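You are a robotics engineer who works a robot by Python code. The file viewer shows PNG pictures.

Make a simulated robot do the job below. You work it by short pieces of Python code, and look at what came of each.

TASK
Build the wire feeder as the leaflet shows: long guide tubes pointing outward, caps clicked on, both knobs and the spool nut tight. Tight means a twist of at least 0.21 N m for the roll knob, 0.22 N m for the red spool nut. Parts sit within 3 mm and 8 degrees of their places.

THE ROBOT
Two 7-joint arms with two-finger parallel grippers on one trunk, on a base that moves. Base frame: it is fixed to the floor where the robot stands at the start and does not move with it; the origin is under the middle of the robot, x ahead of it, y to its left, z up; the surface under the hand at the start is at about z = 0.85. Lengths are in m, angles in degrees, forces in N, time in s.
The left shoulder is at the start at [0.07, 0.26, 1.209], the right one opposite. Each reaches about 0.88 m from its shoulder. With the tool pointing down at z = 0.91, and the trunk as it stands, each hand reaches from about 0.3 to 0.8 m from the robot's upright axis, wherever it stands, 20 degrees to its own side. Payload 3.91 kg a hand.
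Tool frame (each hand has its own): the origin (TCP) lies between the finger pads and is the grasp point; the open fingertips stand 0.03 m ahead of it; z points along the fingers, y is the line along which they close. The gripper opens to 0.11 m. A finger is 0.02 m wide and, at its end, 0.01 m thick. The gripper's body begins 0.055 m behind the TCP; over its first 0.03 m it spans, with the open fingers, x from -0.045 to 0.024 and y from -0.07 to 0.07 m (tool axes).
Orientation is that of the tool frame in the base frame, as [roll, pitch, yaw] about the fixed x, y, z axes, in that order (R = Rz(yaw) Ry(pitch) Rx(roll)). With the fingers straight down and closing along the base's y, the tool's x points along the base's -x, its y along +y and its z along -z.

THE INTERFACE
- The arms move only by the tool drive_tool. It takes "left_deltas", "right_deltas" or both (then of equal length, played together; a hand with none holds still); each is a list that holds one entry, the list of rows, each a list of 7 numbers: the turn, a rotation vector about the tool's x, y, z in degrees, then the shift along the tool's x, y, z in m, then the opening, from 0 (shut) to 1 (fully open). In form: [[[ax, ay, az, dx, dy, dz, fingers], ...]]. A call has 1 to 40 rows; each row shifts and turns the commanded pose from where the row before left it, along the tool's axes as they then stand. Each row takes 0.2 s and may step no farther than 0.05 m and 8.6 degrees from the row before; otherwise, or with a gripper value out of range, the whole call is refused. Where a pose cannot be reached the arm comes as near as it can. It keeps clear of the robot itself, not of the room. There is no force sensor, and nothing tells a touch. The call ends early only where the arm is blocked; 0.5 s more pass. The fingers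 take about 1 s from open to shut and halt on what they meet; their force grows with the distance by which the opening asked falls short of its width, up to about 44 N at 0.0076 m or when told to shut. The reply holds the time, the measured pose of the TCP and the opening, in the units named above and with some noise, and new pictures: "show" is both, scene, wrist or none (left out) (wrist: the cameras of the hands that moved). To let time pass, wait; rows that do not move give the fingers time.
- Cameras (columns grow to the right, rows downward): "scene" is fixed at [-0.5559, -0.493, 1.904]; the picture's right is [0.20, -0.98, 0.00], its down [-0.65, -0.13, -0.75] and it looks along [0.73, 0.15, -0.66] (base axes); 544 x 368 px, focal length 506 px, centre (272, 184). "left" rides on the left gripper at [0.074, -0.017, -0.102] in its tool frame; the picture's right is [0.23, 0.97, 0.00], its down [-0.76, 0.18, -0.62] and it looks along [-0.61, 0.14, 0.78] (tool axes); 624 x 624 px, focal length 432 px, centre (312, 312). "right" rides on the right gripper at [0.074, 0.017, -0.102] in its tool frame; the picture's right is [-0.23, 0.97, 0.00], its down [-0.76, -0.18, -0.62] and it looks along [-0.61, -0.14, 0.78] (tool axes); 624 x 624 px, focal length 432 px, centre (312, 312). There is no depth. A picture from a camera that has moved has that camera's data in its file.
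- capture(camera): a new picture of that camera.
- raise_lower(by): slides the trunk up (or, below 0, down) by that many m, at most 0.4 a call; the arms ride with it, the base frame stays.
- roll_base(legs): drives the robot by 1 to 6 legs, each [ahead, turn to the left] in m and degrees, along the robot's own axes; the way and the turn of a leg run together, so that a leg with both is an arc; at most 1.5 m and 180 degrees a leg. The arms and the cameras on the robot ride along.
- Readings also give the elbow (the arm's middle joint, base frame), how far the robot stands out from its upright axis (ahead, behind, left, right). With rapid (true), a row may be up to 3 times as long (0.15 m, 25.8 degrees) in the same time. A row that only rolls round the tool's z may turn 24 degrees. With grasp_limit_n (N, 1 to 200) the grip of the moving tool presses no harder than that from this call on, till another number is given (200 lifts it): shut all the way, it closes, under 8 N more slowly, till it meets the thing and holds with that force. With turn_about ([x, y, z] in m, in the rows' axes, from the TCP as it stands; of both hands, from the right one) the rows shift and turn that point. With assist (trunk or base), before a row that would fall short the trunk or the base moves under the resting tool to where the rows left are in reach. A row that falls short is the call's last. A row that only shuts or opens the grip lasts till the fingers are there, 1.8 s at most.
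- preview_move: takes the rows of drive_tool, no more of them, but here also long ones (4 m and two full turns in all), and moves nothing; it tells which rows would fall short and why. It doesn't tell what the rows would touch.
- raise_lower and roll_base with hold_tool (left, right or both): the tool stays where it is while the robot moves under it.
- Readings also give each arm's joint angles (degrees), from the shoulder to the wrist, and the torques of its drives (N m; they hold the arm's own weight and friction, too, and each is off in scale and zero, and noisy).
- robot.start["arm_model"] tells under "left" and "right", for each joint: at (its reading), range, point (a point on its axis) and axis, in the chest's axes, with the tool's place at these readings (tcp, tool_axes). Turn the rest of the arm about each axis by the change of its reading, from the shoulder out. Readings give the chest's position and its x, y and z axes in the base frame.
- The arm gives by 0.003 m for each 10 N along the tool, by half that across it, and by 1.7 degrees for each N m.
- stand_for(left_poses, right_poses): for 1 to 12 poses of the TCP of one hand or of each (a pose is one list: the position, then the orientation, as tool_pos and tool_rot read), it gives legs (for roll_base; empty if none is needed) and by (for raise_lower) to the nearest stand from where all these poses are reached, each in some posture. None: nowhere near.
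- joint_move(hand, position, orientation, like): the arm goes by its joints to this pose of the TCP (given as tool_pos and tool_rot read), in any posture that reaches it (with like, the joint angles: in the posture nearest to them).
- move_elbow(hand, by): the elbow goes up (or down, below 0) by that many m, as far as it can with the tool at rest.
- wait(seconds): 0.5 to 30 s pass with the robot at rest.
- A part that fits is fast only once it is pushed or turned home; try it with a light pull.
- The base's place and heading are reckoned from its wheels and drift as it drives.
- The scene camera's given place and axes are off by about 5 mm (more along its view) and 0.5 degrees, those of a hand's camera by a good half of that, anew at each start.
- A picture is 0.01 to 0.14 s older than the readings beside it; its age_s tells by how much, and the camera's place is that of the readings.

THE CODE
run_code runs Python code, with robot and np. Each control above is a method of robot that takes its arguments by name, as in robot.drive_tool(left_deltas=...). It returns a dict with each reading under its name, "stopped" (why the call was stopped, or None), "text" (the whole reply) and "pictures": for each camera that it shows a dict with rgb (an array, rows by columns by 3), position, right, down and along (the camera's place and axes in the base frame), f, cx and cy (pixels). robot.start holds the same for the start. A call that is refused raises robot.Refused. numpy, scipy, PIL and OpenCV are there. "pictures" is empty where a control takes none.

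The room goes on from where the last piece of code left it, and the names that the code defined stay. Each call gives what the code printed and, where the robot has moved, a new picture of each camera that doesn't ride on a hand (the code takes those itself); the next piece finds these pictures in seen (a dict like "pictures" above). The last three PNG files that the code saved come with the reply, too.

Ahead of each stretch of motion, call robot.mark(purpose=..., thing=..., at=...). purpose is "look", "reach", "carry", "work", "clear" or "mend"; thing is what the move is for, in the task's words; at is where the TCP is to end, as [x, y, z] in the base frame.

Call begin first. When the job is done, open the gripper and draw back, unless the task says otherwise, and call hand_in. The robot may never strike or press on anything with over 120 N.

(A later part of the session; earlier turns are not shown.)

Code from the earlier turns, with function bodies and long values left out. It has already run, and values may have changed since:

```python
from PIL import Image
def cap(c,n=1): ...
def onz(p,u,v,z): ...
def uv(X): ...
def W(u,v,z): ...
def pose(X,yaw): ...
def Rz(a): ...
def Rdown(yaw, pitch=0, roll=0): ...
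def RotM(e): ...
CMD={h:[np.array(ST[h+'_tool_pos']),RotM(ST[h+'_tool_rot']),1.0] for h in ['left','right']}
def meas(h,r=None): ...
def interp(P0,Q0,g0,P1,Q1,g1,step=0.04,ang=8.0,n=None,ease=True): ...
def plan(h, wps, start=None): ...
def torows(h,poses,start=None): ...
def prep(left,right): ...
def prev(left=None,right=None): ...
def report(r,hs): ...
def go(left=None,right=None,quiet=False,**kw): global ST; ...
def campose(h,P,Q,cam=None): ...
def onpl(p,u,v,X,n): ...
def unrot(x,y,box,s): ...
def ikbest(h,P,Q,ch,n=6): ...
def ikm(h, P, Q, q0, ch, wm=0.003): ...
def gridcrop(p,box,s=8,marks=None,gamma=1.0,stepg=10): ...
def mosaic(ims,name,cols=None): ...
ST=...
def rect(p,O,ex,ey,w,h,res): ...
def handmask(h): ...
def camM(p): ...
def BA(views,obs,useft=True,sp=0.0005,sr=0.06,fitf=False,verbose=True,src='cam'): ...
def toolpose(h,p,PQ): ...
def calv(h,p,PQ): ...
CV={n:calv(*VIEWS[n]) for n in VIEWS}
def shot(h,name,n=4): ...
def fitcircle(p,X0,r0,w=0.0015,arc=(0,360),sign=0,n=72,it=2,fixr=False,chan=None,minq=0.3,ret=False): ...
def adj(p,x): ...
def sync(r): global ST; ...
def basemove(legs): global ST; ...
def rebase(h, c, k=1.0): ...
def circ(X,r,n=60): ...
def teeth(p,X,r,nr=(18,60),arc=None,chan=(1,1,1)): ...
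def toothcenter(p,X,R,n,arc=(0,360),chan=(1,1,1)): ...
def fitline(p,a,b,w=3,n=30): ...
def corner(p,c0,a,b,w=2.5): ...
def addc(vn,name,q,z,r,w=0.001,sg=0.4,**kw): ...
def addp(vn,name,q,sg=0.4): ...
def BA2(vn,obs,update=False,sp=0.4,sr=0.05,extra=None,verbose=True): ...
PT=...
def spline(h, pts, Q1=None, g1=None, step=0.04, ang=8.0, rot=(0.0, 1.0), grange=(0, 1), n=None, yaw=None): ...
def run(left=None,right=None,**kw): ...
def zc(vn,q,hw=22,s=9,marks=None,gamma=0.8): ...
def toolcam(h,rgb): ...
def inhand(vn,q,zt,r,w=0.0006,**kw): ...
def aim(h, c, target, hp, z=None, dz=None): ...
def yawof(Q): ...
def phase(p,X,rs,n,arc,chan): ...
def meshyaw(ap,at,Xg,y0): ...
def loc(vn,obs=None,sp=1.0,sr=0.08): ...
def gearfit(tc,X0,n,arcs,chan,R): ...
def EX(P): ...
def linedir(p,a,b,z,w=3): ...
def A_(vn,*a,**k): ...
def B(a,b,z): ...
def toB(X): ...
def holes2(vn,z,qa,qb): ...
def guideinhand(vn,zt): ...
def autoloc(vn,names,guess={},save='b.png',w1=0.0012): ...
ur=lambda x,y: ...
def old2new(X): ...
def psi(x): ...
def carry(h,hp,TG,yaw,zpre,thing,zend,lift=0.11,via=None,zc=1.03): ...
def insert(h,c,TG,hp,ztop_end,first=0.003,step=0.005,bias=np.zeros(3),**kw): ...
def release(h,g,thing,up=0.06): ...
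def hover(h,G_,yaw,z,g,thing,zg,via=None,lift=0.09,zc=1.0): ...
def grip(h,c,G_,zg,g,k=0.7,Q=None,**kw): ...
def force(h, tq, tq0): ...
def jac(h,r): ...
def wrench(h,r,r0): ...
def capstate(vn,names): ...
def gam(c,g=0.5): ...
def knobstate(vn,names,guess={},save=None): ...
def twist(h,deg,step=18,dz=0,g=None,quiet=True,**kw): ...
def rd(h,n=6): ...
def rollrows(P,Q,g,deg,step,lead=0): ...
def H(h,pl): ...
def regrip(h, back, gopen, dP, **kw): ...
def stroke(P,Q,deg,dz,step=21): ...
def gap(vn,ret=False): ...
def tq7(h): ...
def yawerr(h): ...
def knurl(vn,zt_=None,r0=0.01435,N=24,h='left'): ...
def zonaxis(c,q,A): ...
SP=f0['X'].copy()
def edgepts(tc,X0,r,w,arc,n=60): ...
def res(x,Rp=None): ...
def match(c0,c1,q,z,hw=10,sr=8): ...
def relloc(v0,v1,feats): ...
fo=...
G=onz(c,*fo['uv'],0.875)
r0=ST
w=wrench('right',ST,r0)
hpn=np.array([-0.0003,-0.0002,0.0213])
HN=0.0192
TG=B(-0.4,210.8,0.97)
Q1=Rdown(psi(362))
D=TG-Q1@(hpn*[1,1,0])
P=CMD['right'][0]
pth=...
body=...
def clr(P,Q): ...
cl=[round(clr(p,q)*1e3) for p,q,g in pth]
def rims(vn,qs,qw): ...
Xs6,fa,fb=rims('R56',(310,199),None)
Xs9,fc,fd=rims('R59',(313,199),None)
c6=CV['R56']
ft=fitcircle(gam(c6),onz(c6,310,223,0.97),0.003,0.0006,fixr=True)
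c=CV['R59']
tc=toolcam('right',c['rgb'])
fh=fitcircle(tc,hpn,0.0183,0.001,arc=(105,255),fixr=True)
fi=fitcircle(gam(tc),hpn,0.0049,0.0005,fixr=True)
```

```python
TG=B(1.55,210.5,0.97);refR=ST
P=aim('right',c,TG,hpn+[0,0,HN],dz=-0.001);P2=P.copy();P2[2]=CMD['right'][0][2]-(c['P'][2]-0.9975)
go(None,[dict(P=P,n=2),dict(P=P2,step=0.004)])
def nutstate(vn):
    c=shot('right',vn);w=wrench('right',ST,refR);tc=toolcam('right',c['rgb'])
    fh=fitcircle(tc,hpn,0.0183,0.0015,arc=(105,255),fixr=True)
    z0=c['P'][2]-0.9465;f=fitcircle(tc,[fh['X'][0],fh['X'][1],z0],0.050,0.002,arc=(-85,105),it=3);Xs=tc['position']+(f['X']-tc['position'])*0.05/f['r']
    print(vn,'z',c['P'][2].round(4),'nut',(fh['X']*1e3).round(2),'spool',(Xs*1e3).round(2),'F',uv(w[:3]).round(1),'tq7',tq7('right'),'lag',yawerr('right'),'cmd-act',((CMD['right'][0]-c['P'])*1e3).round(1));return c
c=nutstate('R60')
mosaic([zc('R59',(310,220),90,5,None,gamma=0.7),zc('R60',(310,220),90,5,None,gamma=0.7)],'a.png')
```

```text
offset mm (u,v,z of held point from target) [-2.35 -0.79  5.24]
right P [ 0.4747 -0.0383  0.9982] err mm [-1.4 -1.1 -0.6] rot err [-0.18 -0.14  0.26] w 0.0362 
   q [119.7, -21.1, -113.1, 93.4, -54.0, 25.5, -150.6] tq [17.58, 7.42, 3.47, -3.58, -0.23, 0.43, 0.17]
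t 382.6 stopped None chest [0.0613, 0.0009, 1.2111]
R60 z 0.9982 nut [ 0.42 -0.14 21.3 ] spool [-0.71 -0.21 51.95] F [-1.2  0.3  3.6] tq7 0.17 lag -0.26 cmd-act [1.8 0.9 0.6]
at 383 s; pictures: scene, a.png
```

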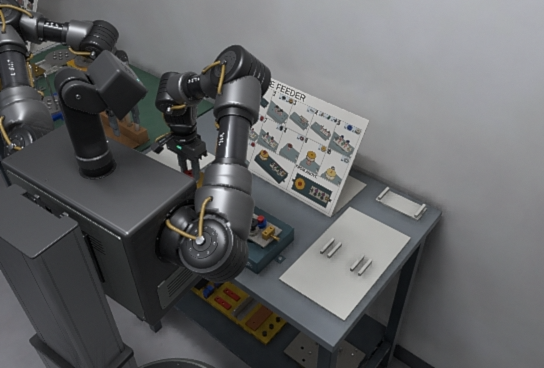

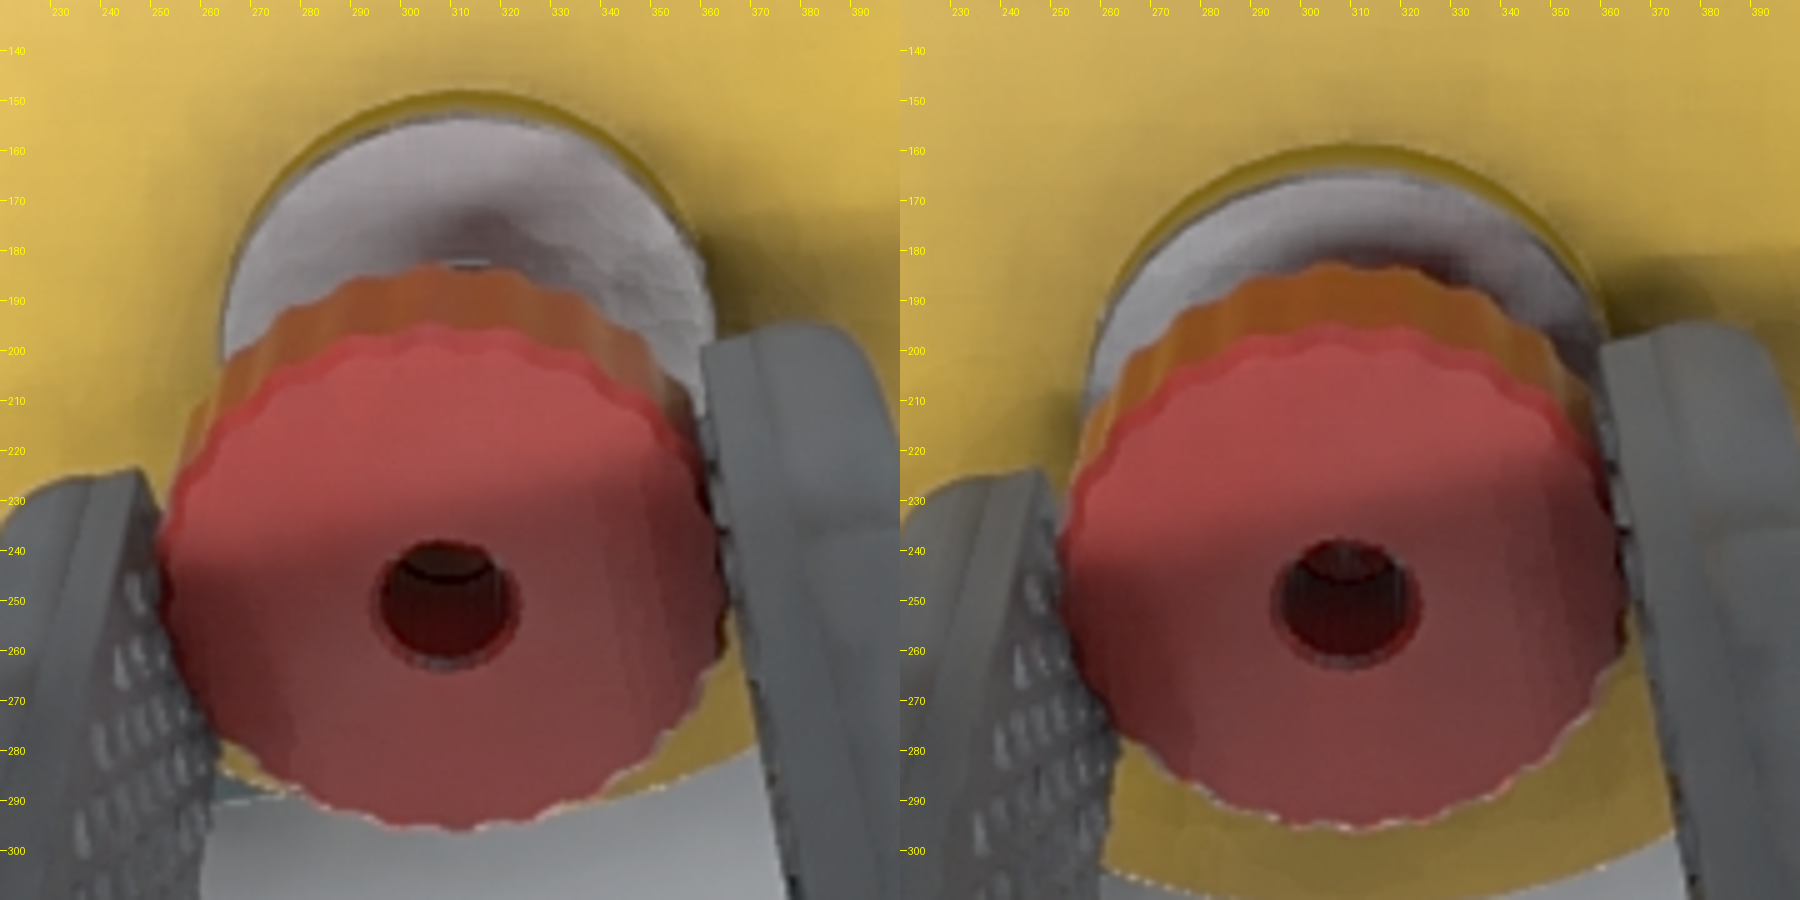

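```python
refR=ST
go(None,[dict(P=CMD['right'][0]-[0,0,0.003],n=2)])
c=nutstate('R61')
mosaic([zc('R60',(310,220),90,5,None,gamma=0.7),zc('R61',(310,220),90,5,None,gamma=0.7)],'a.png')
```

```text
right P [ 0.4746 -0.0384  0.9982] err mm [-1.5 -1.2  2.4] rot err [-0.13 -0.27  0.26] w 0.0362 
   q [119.6, -21.1, -113.2, 93.4, -54.0, 25.3, -150.6] tq [13.75, 6.72, 1.69, -1.38, -0.27, 0.8, 0.19]
t 383.3 stopped None chest [0.0603, 0.0004, 1.2114]
R61 z 0.9982 nut [ 0.47 -0.13 21.3 ] spool [-0.69 -0.28 51.87] F [-1.2 -4.  -8.8] tq7 0.19 lag -0.26 cmd-act [ 1.8  0.9 -2.4]
at 383 s; pictures: scene, a.png
```

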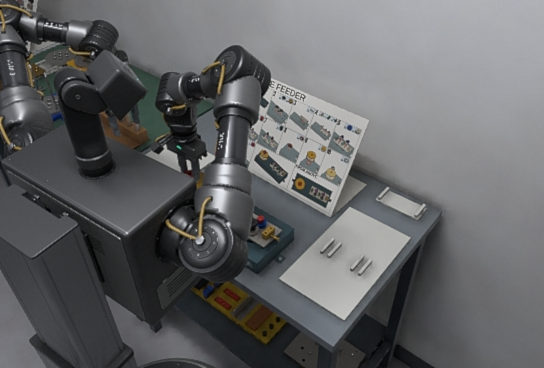

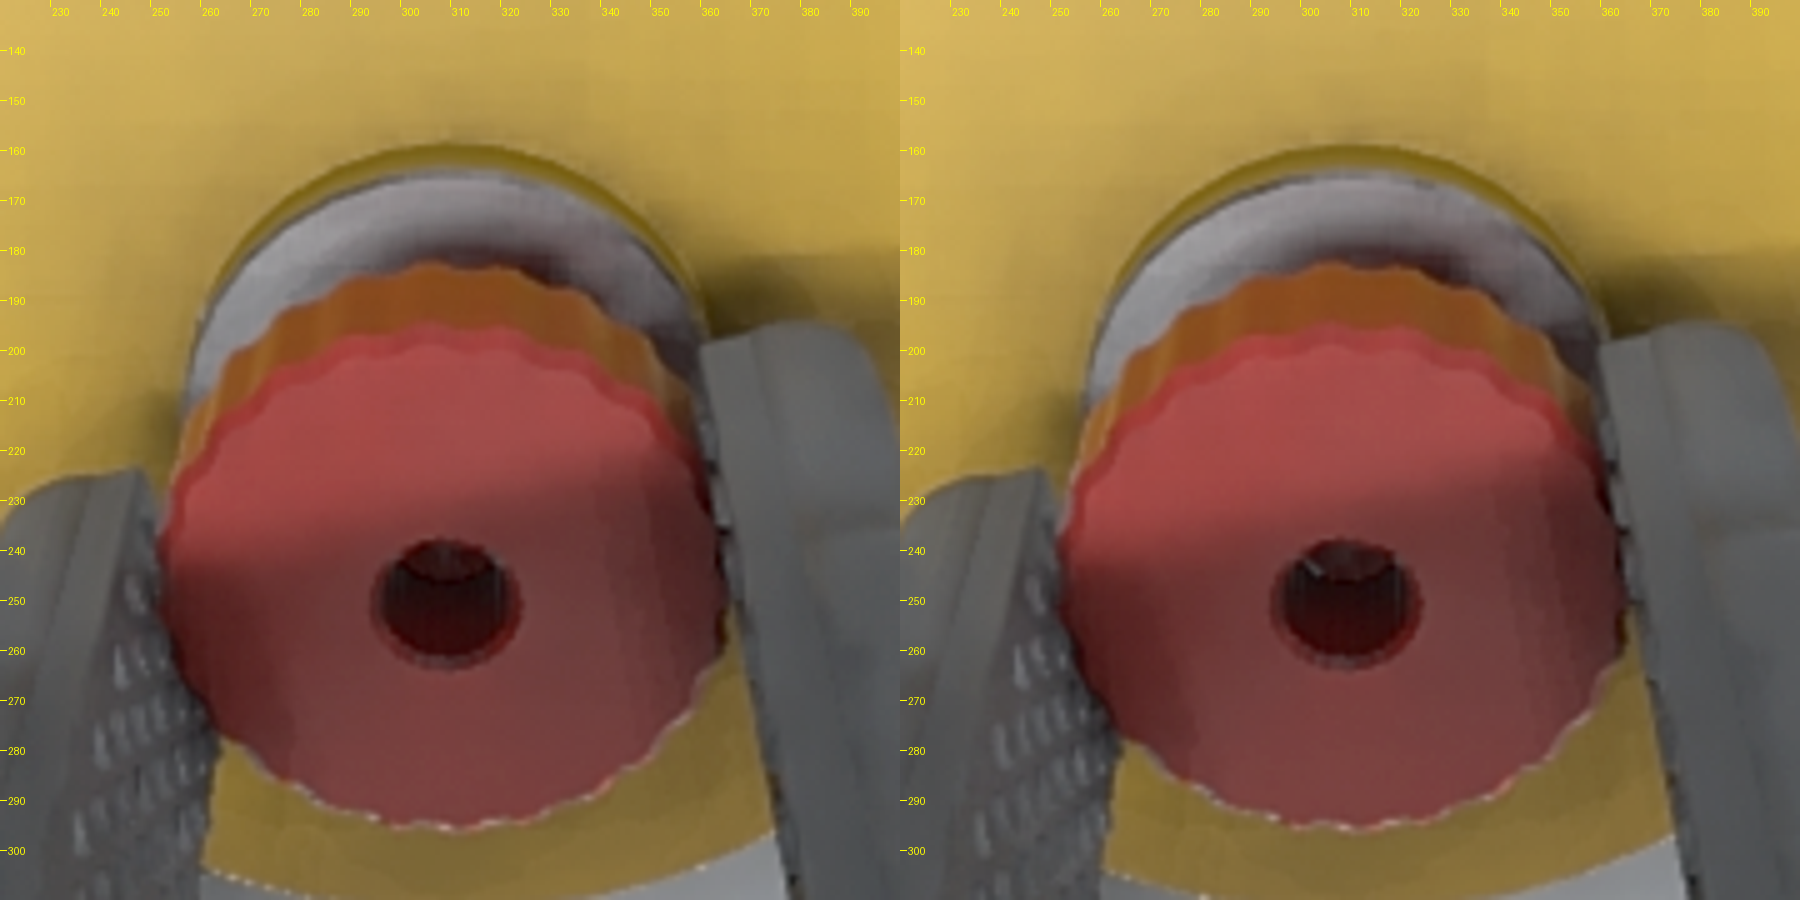

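```python
robot.mark(purpose='work',thing='the red spool nut',at=(c['P']-[0,0,0.0045]).tolist())
P,Q,g=CMD['right']
run(None,rollrows(P,Q,0.0,310,21))
c=nutstate('R62')
assert abs(tq7('right')-0.19)<0.16
pl=regrip('right',310,0.44,np.array([0,0,0.0018]))
pl+=stroke(pl[-1][0],pl[-1][1],310,0.0018)
run(None,pl)
c=nutstate('R63')
mosaic([zc(v,(310,220),90,5,None,gamma=0.7) for v in ['R62','R63']],'a.png')
```

```text
16 rows: every row is in reach
right P [ 0.4741 -0.0371  0.9976] err mm [-2.   0.1  1.8] rot err [ 0.08 -0.18  0.26] w 0.0362 
   q [109.1, -18.7, -101.0, 90.3, -72.4, 17.8, 152.4] tq [15.59, 3.75, 3.36, -1.62, -0.45, 0.56, 0.23]
t 386.9 stopped None chest [0.0607, 0.0003, 1.211]
R62 z 0.9978 nut [ 0.25 -0.01 21.3 ] spool [-0.44 -0.62 50.78] F [-6.7  0.5 -4.2] tq7 0.23 lag -0.26 cmd-act [ 1.7 -0.1 -2. ]
35 rows: every row is in reach
right P [ 0.4741 -0.0375  0.9957] err mm [-2.  -0.3 -0.1] rot err [0.05 0.13 0.06] w 0.0362 
   q [108.1, -18.7, -100.3, 89.9, -73.7, 17.3, 152.0] tq [17.99, 5.49, 4.39, -3.13, -0.69, 0.08, 0.19]
t 395.1 stopped None chest [0.0604, 0.0004, 1.2109]
R63 z 0.9949 nut [-1.06 -0.   21.3 ] spool [-1.25 -0.71 48.79] F [-3.4  1.4  2.1] tq7 0.19 lag -0.06 cmd-act [ 1.9 -0.6  0.9]
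at 395 s; pictures: scene, a.png
```

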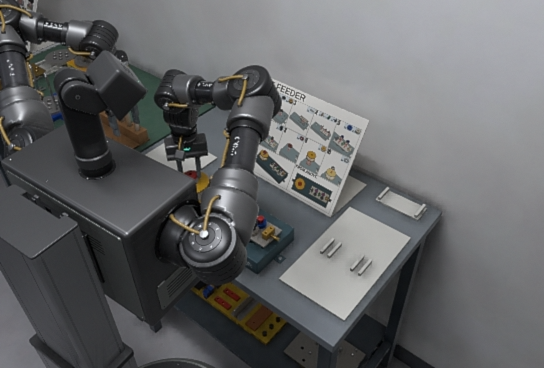

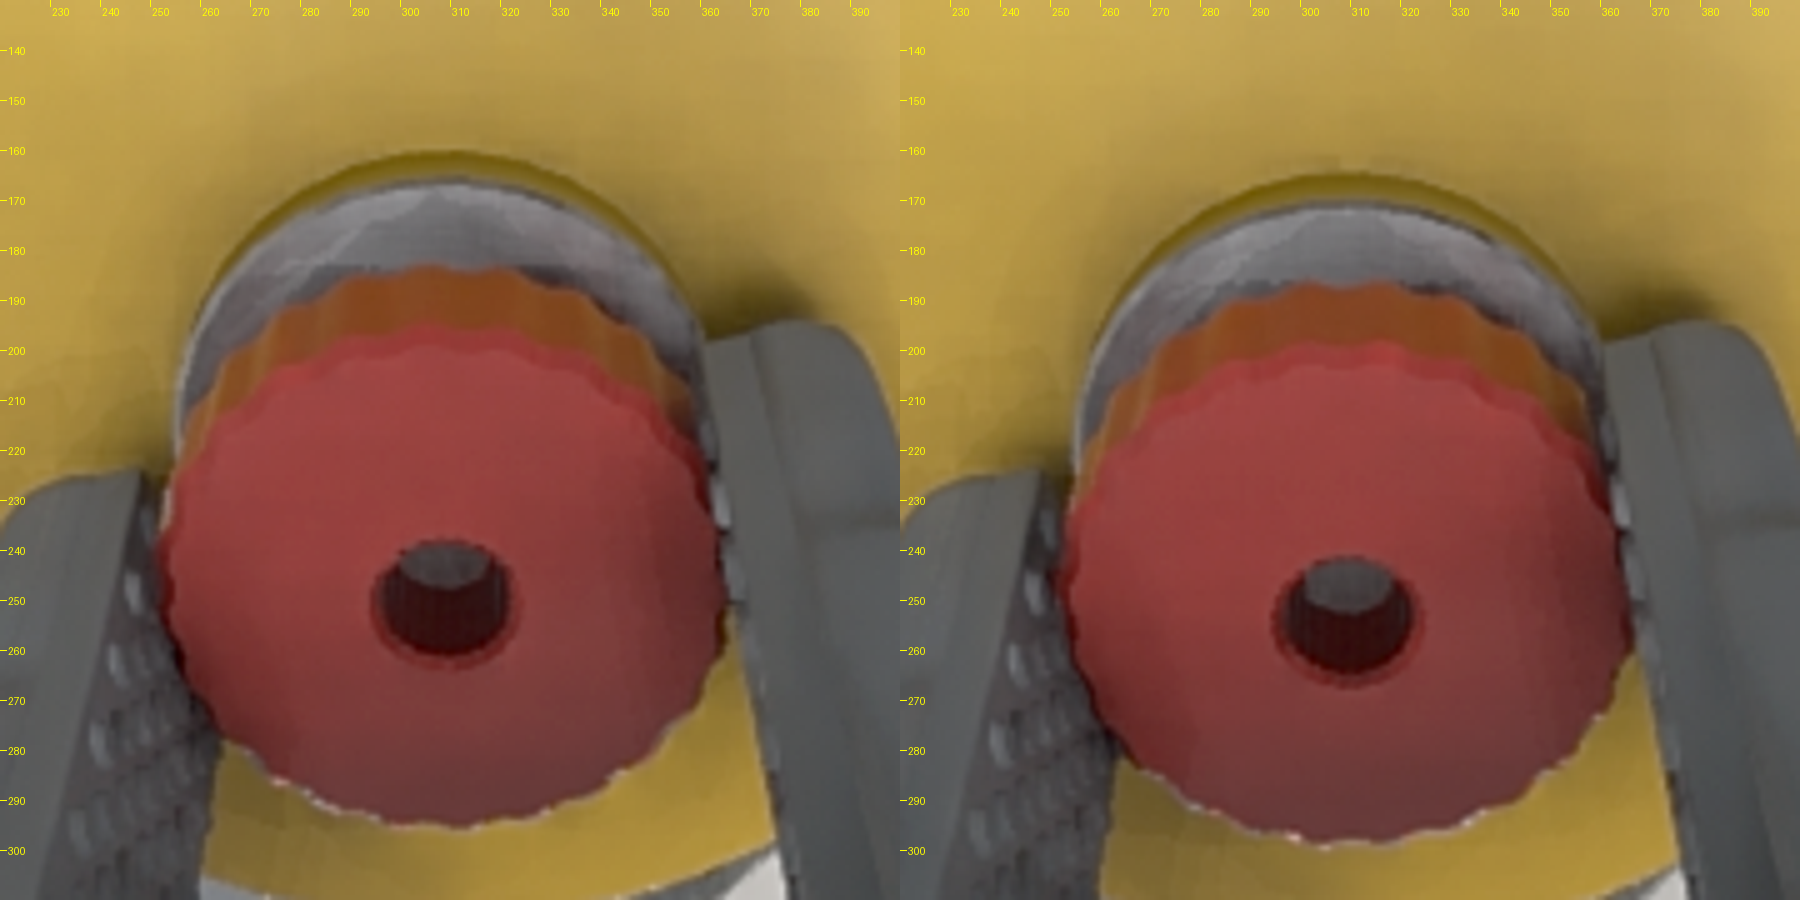

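```python
vs=[]
for vn in ['R64','R65']:
    pl=regrip('right',310,0.44,np.array([0,0,0.0008]))
    pl+=stroke(pl[-1][0],pl[-1][1],310,0.0015)
    run(None,pl,grasp_limit_n=28)
    c=nutstate(vn);vs.append(vn)
    if abs(tq7('right')-0.19)>0.15: break
mosaic([zc(v,(310,220),90,5,None,gamma=0.7) for v in vs],'a.png')
```

```text
35 rows: every row is in reach
right P [ 0.4759 -0.0372  0.9952] err mm [-0.2  0.   0.1] rot err [ 0.17 -0.36  0.26] w 0.0367 
   q [109.1, -18.8, -101.1, 90.3, -72.3, 17.7, 152.4] tq [16.76, 5.07, 4.32, -1.72, -0.56, 0.67, 0.21]
t 403.8 stopped None chest [0.0618, -0.0, 1.2072]
R64 z 0.9955 nut [ 1.1   0.07 21.3 ] spool [ 0.26 -0.61 48.56] F [-6.7 -1.7  0.4] tq7 0.21 lag -0.26 cmd-act [ 0.5 -0.7 -0.4]
35 rows: every row is in reach
right P [ 0.4739 -0.0376  0.9964] err mm [-2.2 -0.4  2. ] rot err [0.18 0.08 0.26] w 0.0367 
   q [108.2, -18.6, -100.4, 89.9, -73.5, 17.3, 151.9] tq [16.85, 5.55, 4.15, -2.29, -0.76, 0.21, 0.24]
t 412.5 stopped None chest [0.0605, 0.001, 1.2089]
R65 z 0.9958 nut [ 0.6   0.14 21.3 ] spool [-0.88 -0.68 48.4 ] F [-5.1 -1.1  0.3] tq7 0.24 lag -0.26 cmd-act [ 1.4  0.7 -1.4]
at 412 s; pictures: scene, a.png
```

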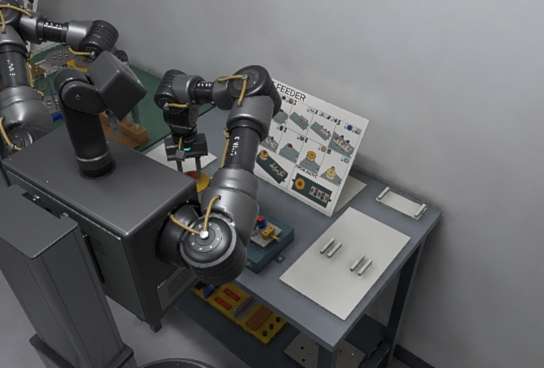

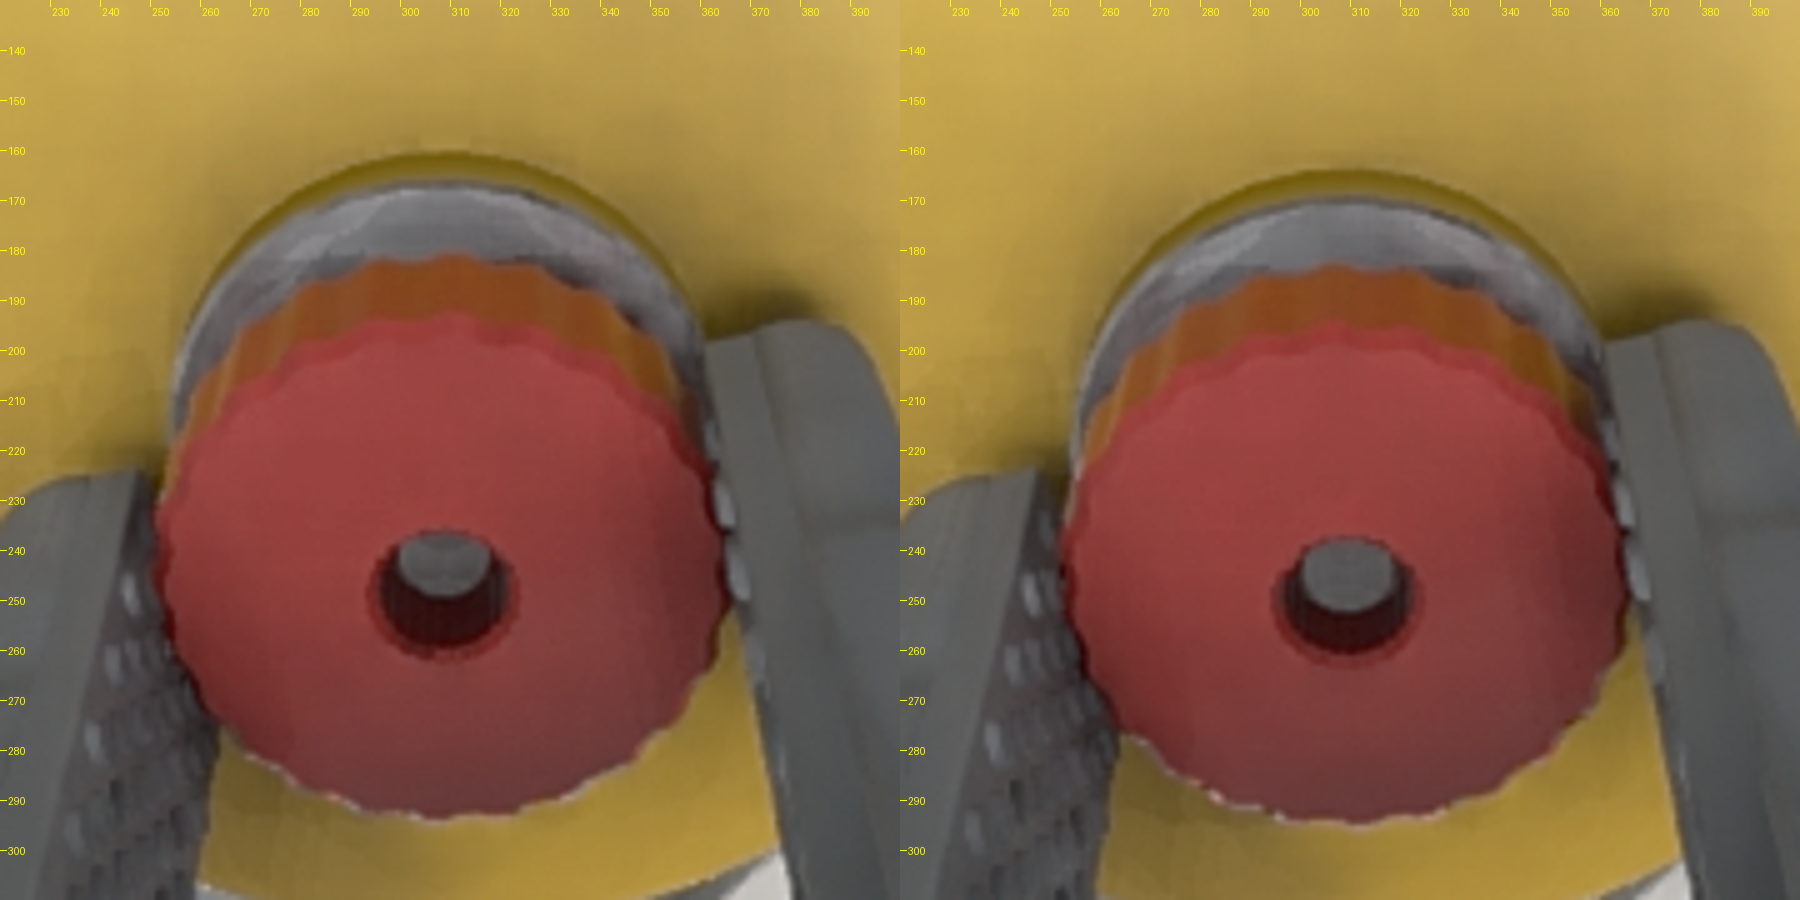

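```python
pl=regrip('right',310,0.44,np.array([0,0,0.0008]))
pl+=stroke(pl[-1][0],pl[-1][1],150,0.0014)
run(None,pl,grasp_limit_n=38);tot=150
c=nutstate('R66');vs=['R66']
for k in range(4):
    if abs(tq7('right')-0.19)<0.2:
        P,Q,g=CMD['right'];go(None,rollrows(P,Q,0.0,40,14));tot+=40
        c=nutstate('R%d'%(67+k));vs.append('R%d'%(67+k));print(tot)
mosaic([zc(v,(310,240),70,2.7,None,gamma=0.7) for v in vs],'a.png')
```

```text
27 rows: every row is in reach
right P [ 0.4738 -0.0385  0.9949] err mm [-2.3 -1.3  1.1] rot err [-0.12  0.19  0.16] w 0.0362 
   q [110.5, -19.2, -103.4, 90.6, -69.4, 19.3, -6.5] tq [17.12, 5.34, 3.88, -3.2, -0.24, -0.12, 0.24]
t 419.5 stopped None chest [0.0604, 0.0003, 1.2087]
R66 z 0.9946 nut [ 0.78  0.05 21.3 ] spool [ 0.44  0.17 48.53] F [-2.7  2.4 -1.6] tq7 0.24 lag -0.16 cmd-act [ 2.3  0.5 -0.8]
right P [ 0.474  -0.038   0.9948] err mm [-2.1 -0.8  1. ] rot err [-0.11  0.2   0.16] w 0.0362 
   q [108.9, -18.9, -101.6, 90.2, -72.0, 17.9, 32.6] tq [16.66, 6.75, 3.48, -3.1, -0.72, -0.2, 0.3]
t 420.6 stopped None chest [0.0607, 0.0007, 1.2092]
R67 z 0.9942 nut [ 0.76  0.01 21.3 ] spool [ 0.53 -0.21 48.09] F [-1.9 -0.6 -1.4] tq7 0.3 lag -0.16 cmd-act [ 2.   0.2 -0.5]
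190
right P [ 0.4737 -0.0364  0.9944] err mm [-2.4  0.8  0.6] rot err [-0.22  0.04  0.66] w 0.0362 
   q [110.0, -19.1, -102.5, 90.4, -70.7, 18.9, 72.4] tq [17.19, 6.13, 3.56, -2.67, -0.76, 0.25, 0.58]
t 421.7 stopped None chest [0.0608, 0.0003, 1.2082]
R68 z 0.9942 nut [ 0.1   0.05 21.3 ] spool [-0.42 -0.52 47.44] F [-4.2 -1.  -0.5] tq7 0.58 lag -0.66 cmd-act [ 2.5 -0.6 -0.5]
230
at 422 s; pictures: scene, a.png
```

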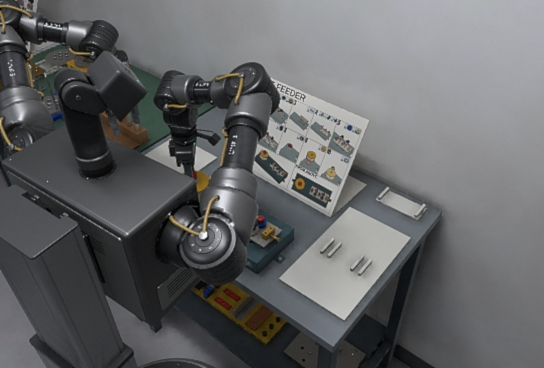

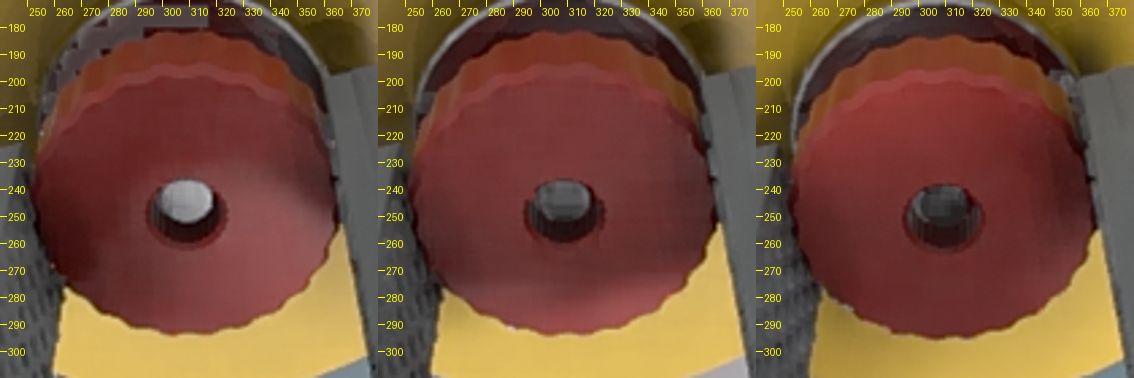

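```python
P,Q,g=CMD['right']
go(None,[(P,Q,0.0)]+rollrows(P,Q,0.0,5,2.5),grasp_limit_n=200)
c=nutstate('R69')
for vn in ['R66','R67','R68','R69']: print(vn,knurl(vn,0.0213,0.0183))
mosaic([zc(v,(310,240),70,4.5,None,gamma=0.7) for v in ['R67','R68','R69']],'a.png')
```

```text
right P [ 0.4737 -0.0364  0.9944] err mm [-2.4  0.8  0.6] rot err [-0.04  0.2   1.06] w 0.0359 
   q [109.4, -19.0, -101.9, 90.0, -71.6, 18.5, 76.6] tq [16.45, 6.33, 3.39, -3.86, -0.48, 0.0, 0.7]
t 422.7 stopped None chest [0.0604, -0.0001, 1.2078]
R69 z 0.9941 nut [ 0.04  0.06 21.3 ] spool [-0.37 -0.56 47.42] F [-1.4  2.1 -2.4] tq7 0.7 lag -1.06 cmd-act [ 2.1 -0.4 -0.4]
R66 (24, np.float64(-5.36), np.float64(13.5))
R67 (24, np.float64(-4.87), np.float64(13.49))
R68 (24, np.float64(-2.57), np.float64(13.45))
R69 (24, np.float64(-2.53), np.float64(14.38))
at 423 s; pictures: scene, a.png
```

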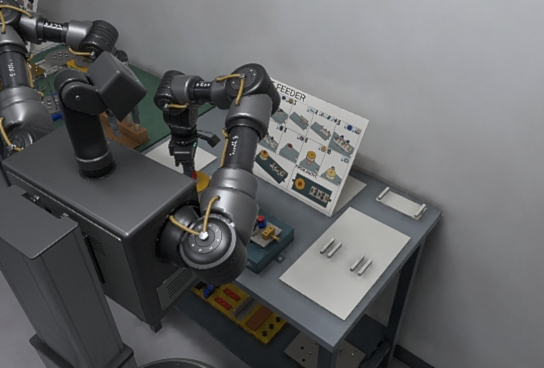

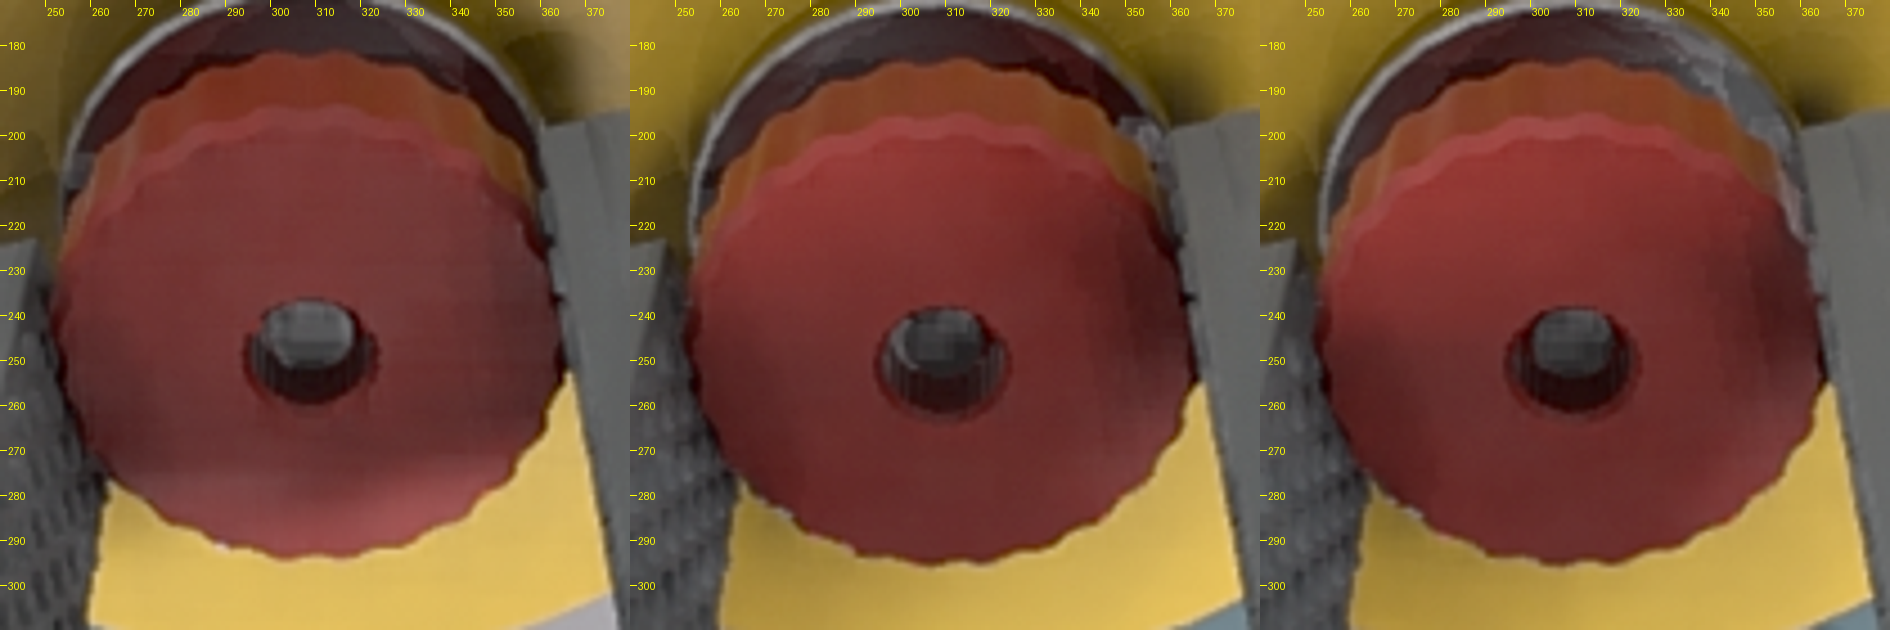

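```python
endp=W(0.45,-0.27,1.09)
robot.mark(purpose='clear',thing='the red spool nut',at=endp.tolist())
go(None,[dict(g=0.55,n=1)],quiet=True)
P=CMD['right'][0]
pth=spline('right',[P+[0,0,0.06],W(0.46,0.12,1.09),W(0.47,0.03,1.10)],Rdown(psi(180)),g1=1.0,rot=(0.15,1.0),grange=(0.3,1.0))
run(None,pth)
c=shot('right','R70');print(c['P']);Image.fromarray(c['rgb']).crop((0,0,624,440)).resize((1872,1320),Image.BICUBIC).save('b.png')
s=cap('scene',6);gridcrop(s,(150,60,450,330),5,None,0.8,50).save('a.png')
```

```text
9 rows: every row is in reach
right P [ 0.4285 -0.1937  1.1003] err mm [-0.6  0.5  0.3] rot err [ 0.22 -0.23  0.16] w 0.11 
   q [126.1, 6.8, -104.0, 114.7, -65.5, 28.3, 24.1] tq [17.63, 3.06, 3.87, -4.18, -0.17, 0.57, 0.15]
t 425.9 stopped None chest [0.0603, -0.0004, 1.2091]
[ 0.4291 -0.1934  1.1009]
at 426 s; pictures: scene, b.png, a.png
```

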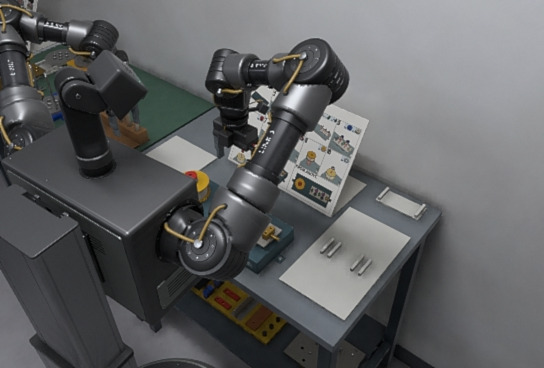

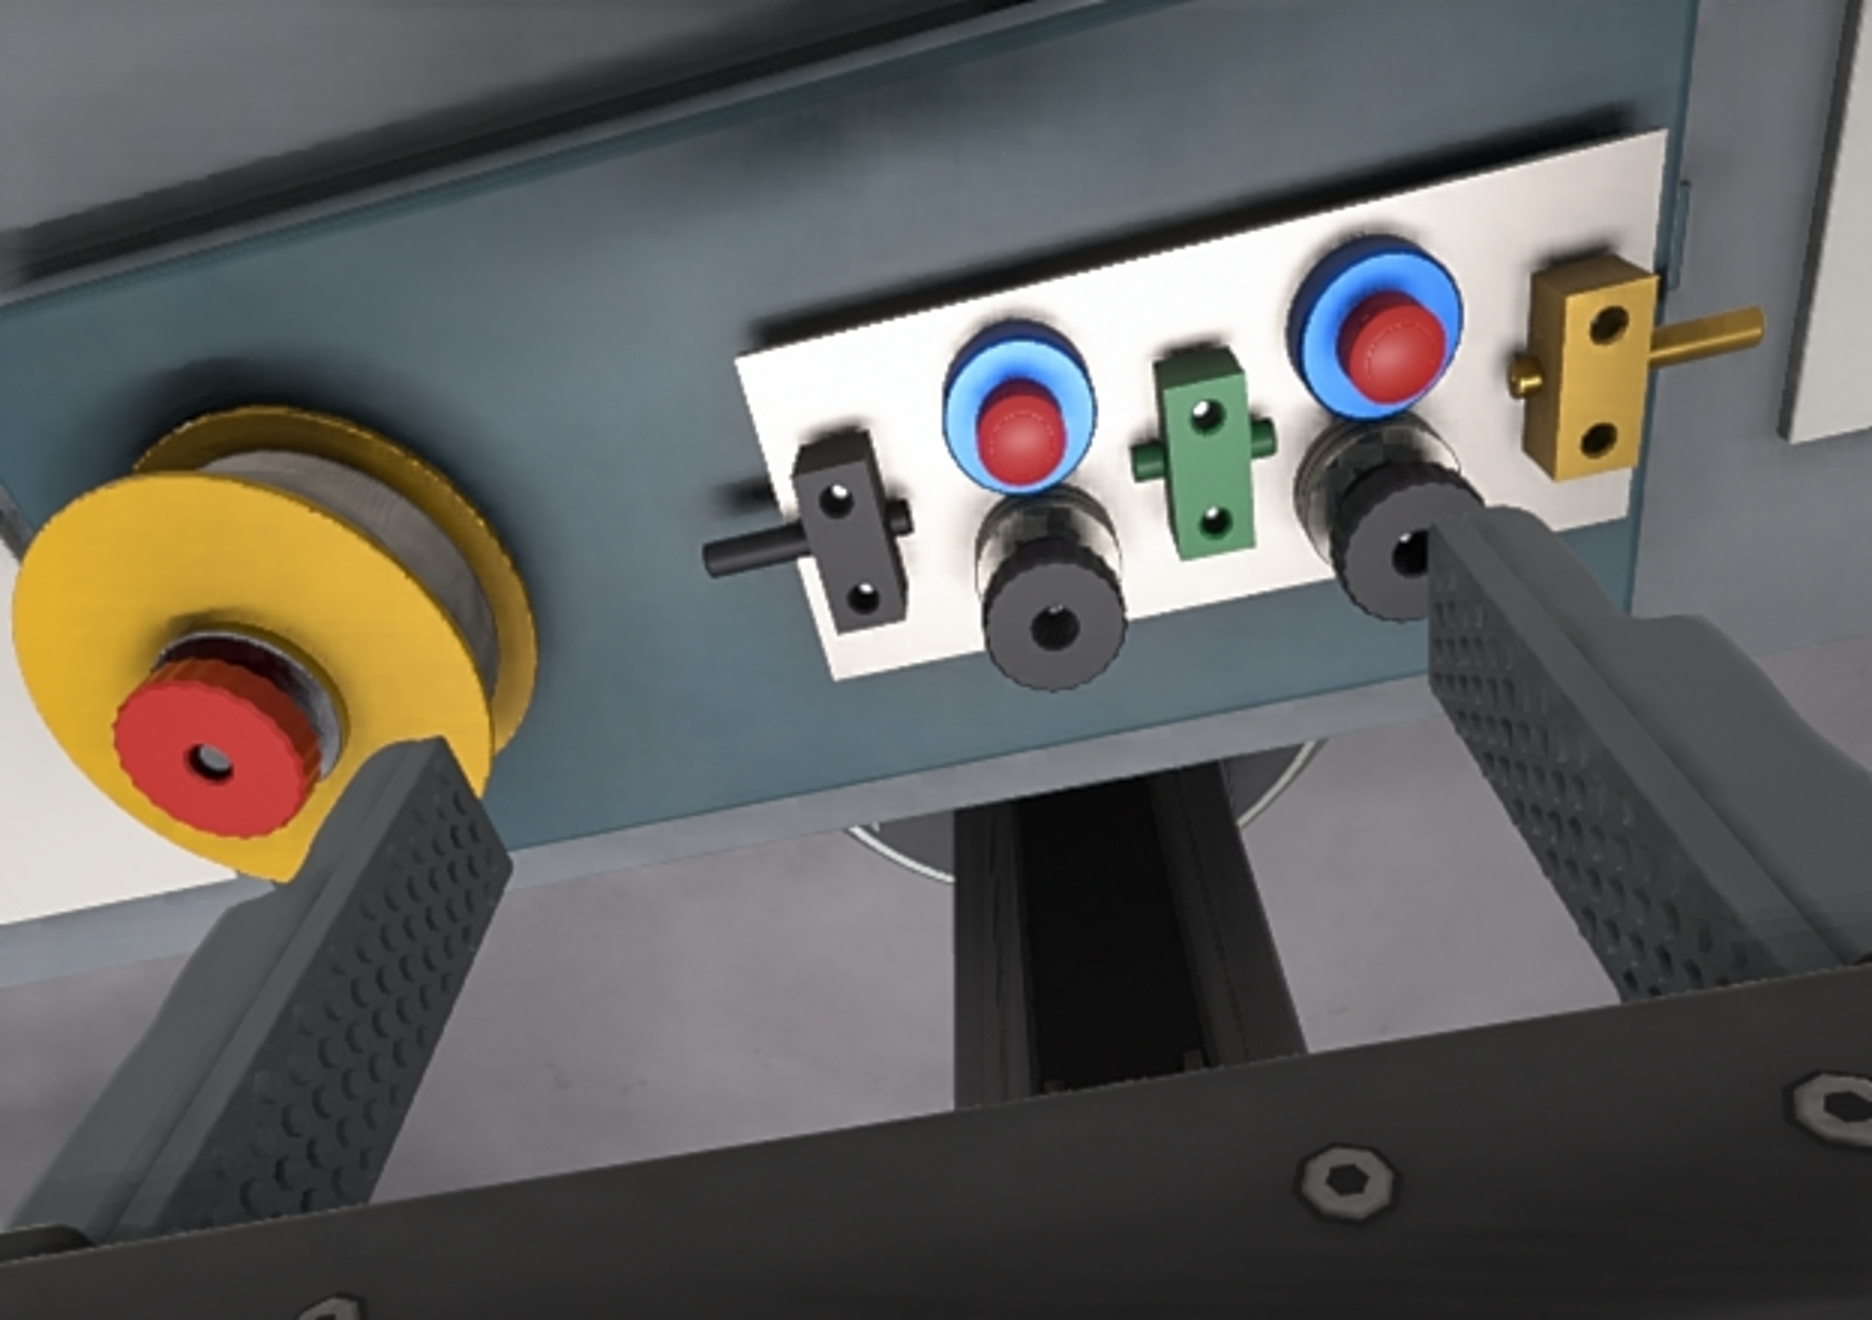

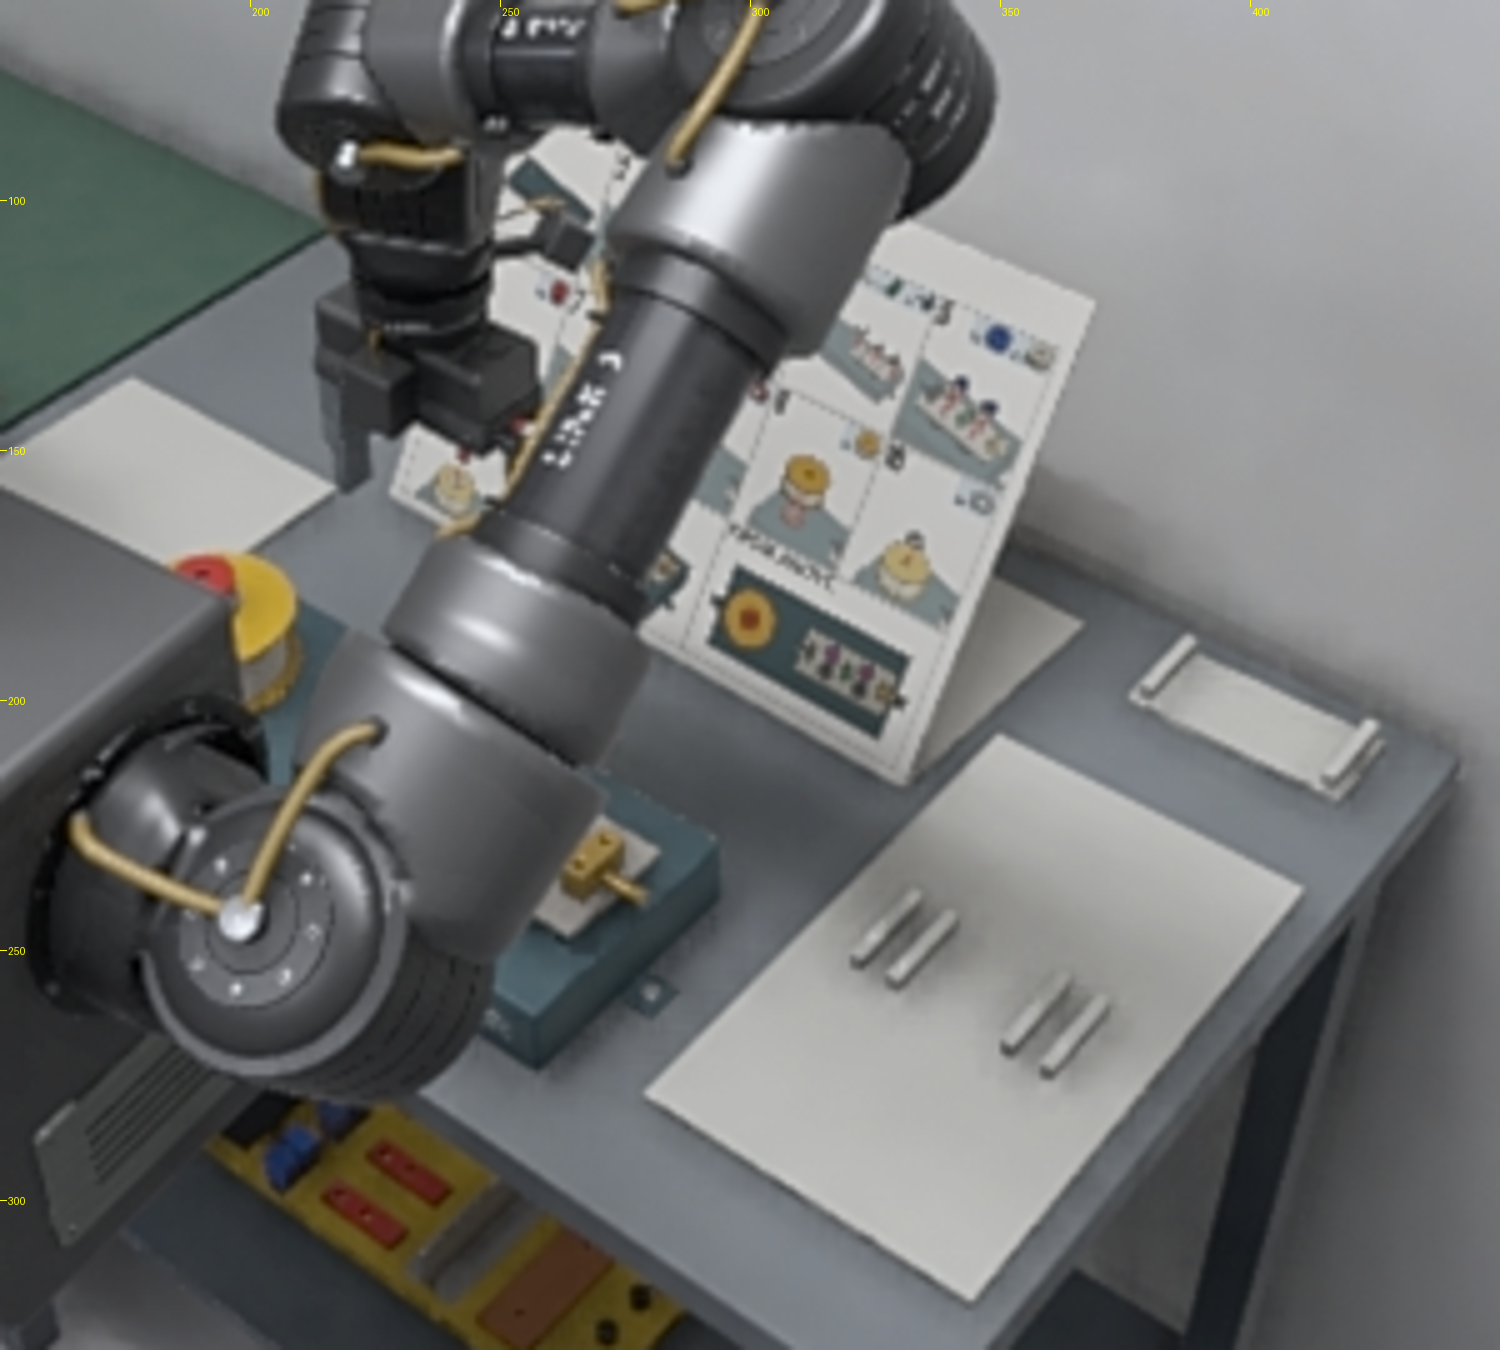

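```python
c=autoloc('R70',['gLn','gLf','gCn','gCf','gRn','gRf'],guess={'gLn':(288,199),'gLf':(278.5,166),'gCn':(405,173.5),'gCf':(402.5,138),'gRn':(533,146.5),'gRf':(536.5,108.5)},save=None)
ims=[]
for nm,X,q,r in [('capL',np.r_[PT['iL'][:2],0.9407],(340.5,146),0.00887),('capR',np.r_[PT['iR'][:2],0.9407],(466,117.5),0.00887),('knobL',np.r_[PT['dL'][:2],0.9546],(351.7,208.7),0.0047),('knobR',np.r_[PT['dR'][:2],0.9546],(472,184),0.0047),('nut',np.r_[SP[:2],0.9715],(70,253),0.0047)]:
    f=fitcircle(gam(c),onz(c,*q,X[2]),r,0.0008,fixr=True);print(nm,'off mm',(toB(f['X'])-toB(X))[:2].round(2),'height if on axis',round(zonaxis(c,f['uv'],X)[2],4))
    ims.append(zc('R70',f['uv'],30,6,[f['E']],gamma=0.6))
mosaic(ims,'a.png')
print(ST['left_width'],ST['right_width'],uv(np.array(ST['left_tool_pos'])),uv(np.array(ST['right_tool_pos'])))
s=cap('scene',6);Image.fromarray(s['rgb']).resize((1632,1104),Image.BICUBIC).save('b.png')
```

```text
gLn [-11.02  77.48] 0.07 58
  gLf [11.01 77.46] 0.08 42
  gCn [-11.04   1.17] 0.06 55
  gCf [11.13  0.77] 0.12 48
  gRn [-10.94 -75.46] 0.07 72
  gRf [ 11.06 -75.47] 0.06 72
loc R70 [-0.93 -1.03 -0.89 -0.01  0.01 -0.  ] res [[0.2, -0.1], [0.2, -0.1], [0.5, -0.2], [-0.2, 0.1], [-0.2, 0.1], [-0.2, -0.0]]
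capL off mm [-0.14  0.29] height if on axis 0.9411
capR off mm [-0.17  0.44] height if on axis 0.9403
knobL off mm [-0.6   0.31] height if on axis 0.9559
knobR off mm [-0.76  0.39] height if on axis 0.9554
nut off mm [ 0.1  -2.26] height if on axis 0.9692
0.0664 0.11 [0.4215 0.4409 1.0593] [0.4693 0.0301 1.1003]
at 426 s; pictures: a.png, b.png
```

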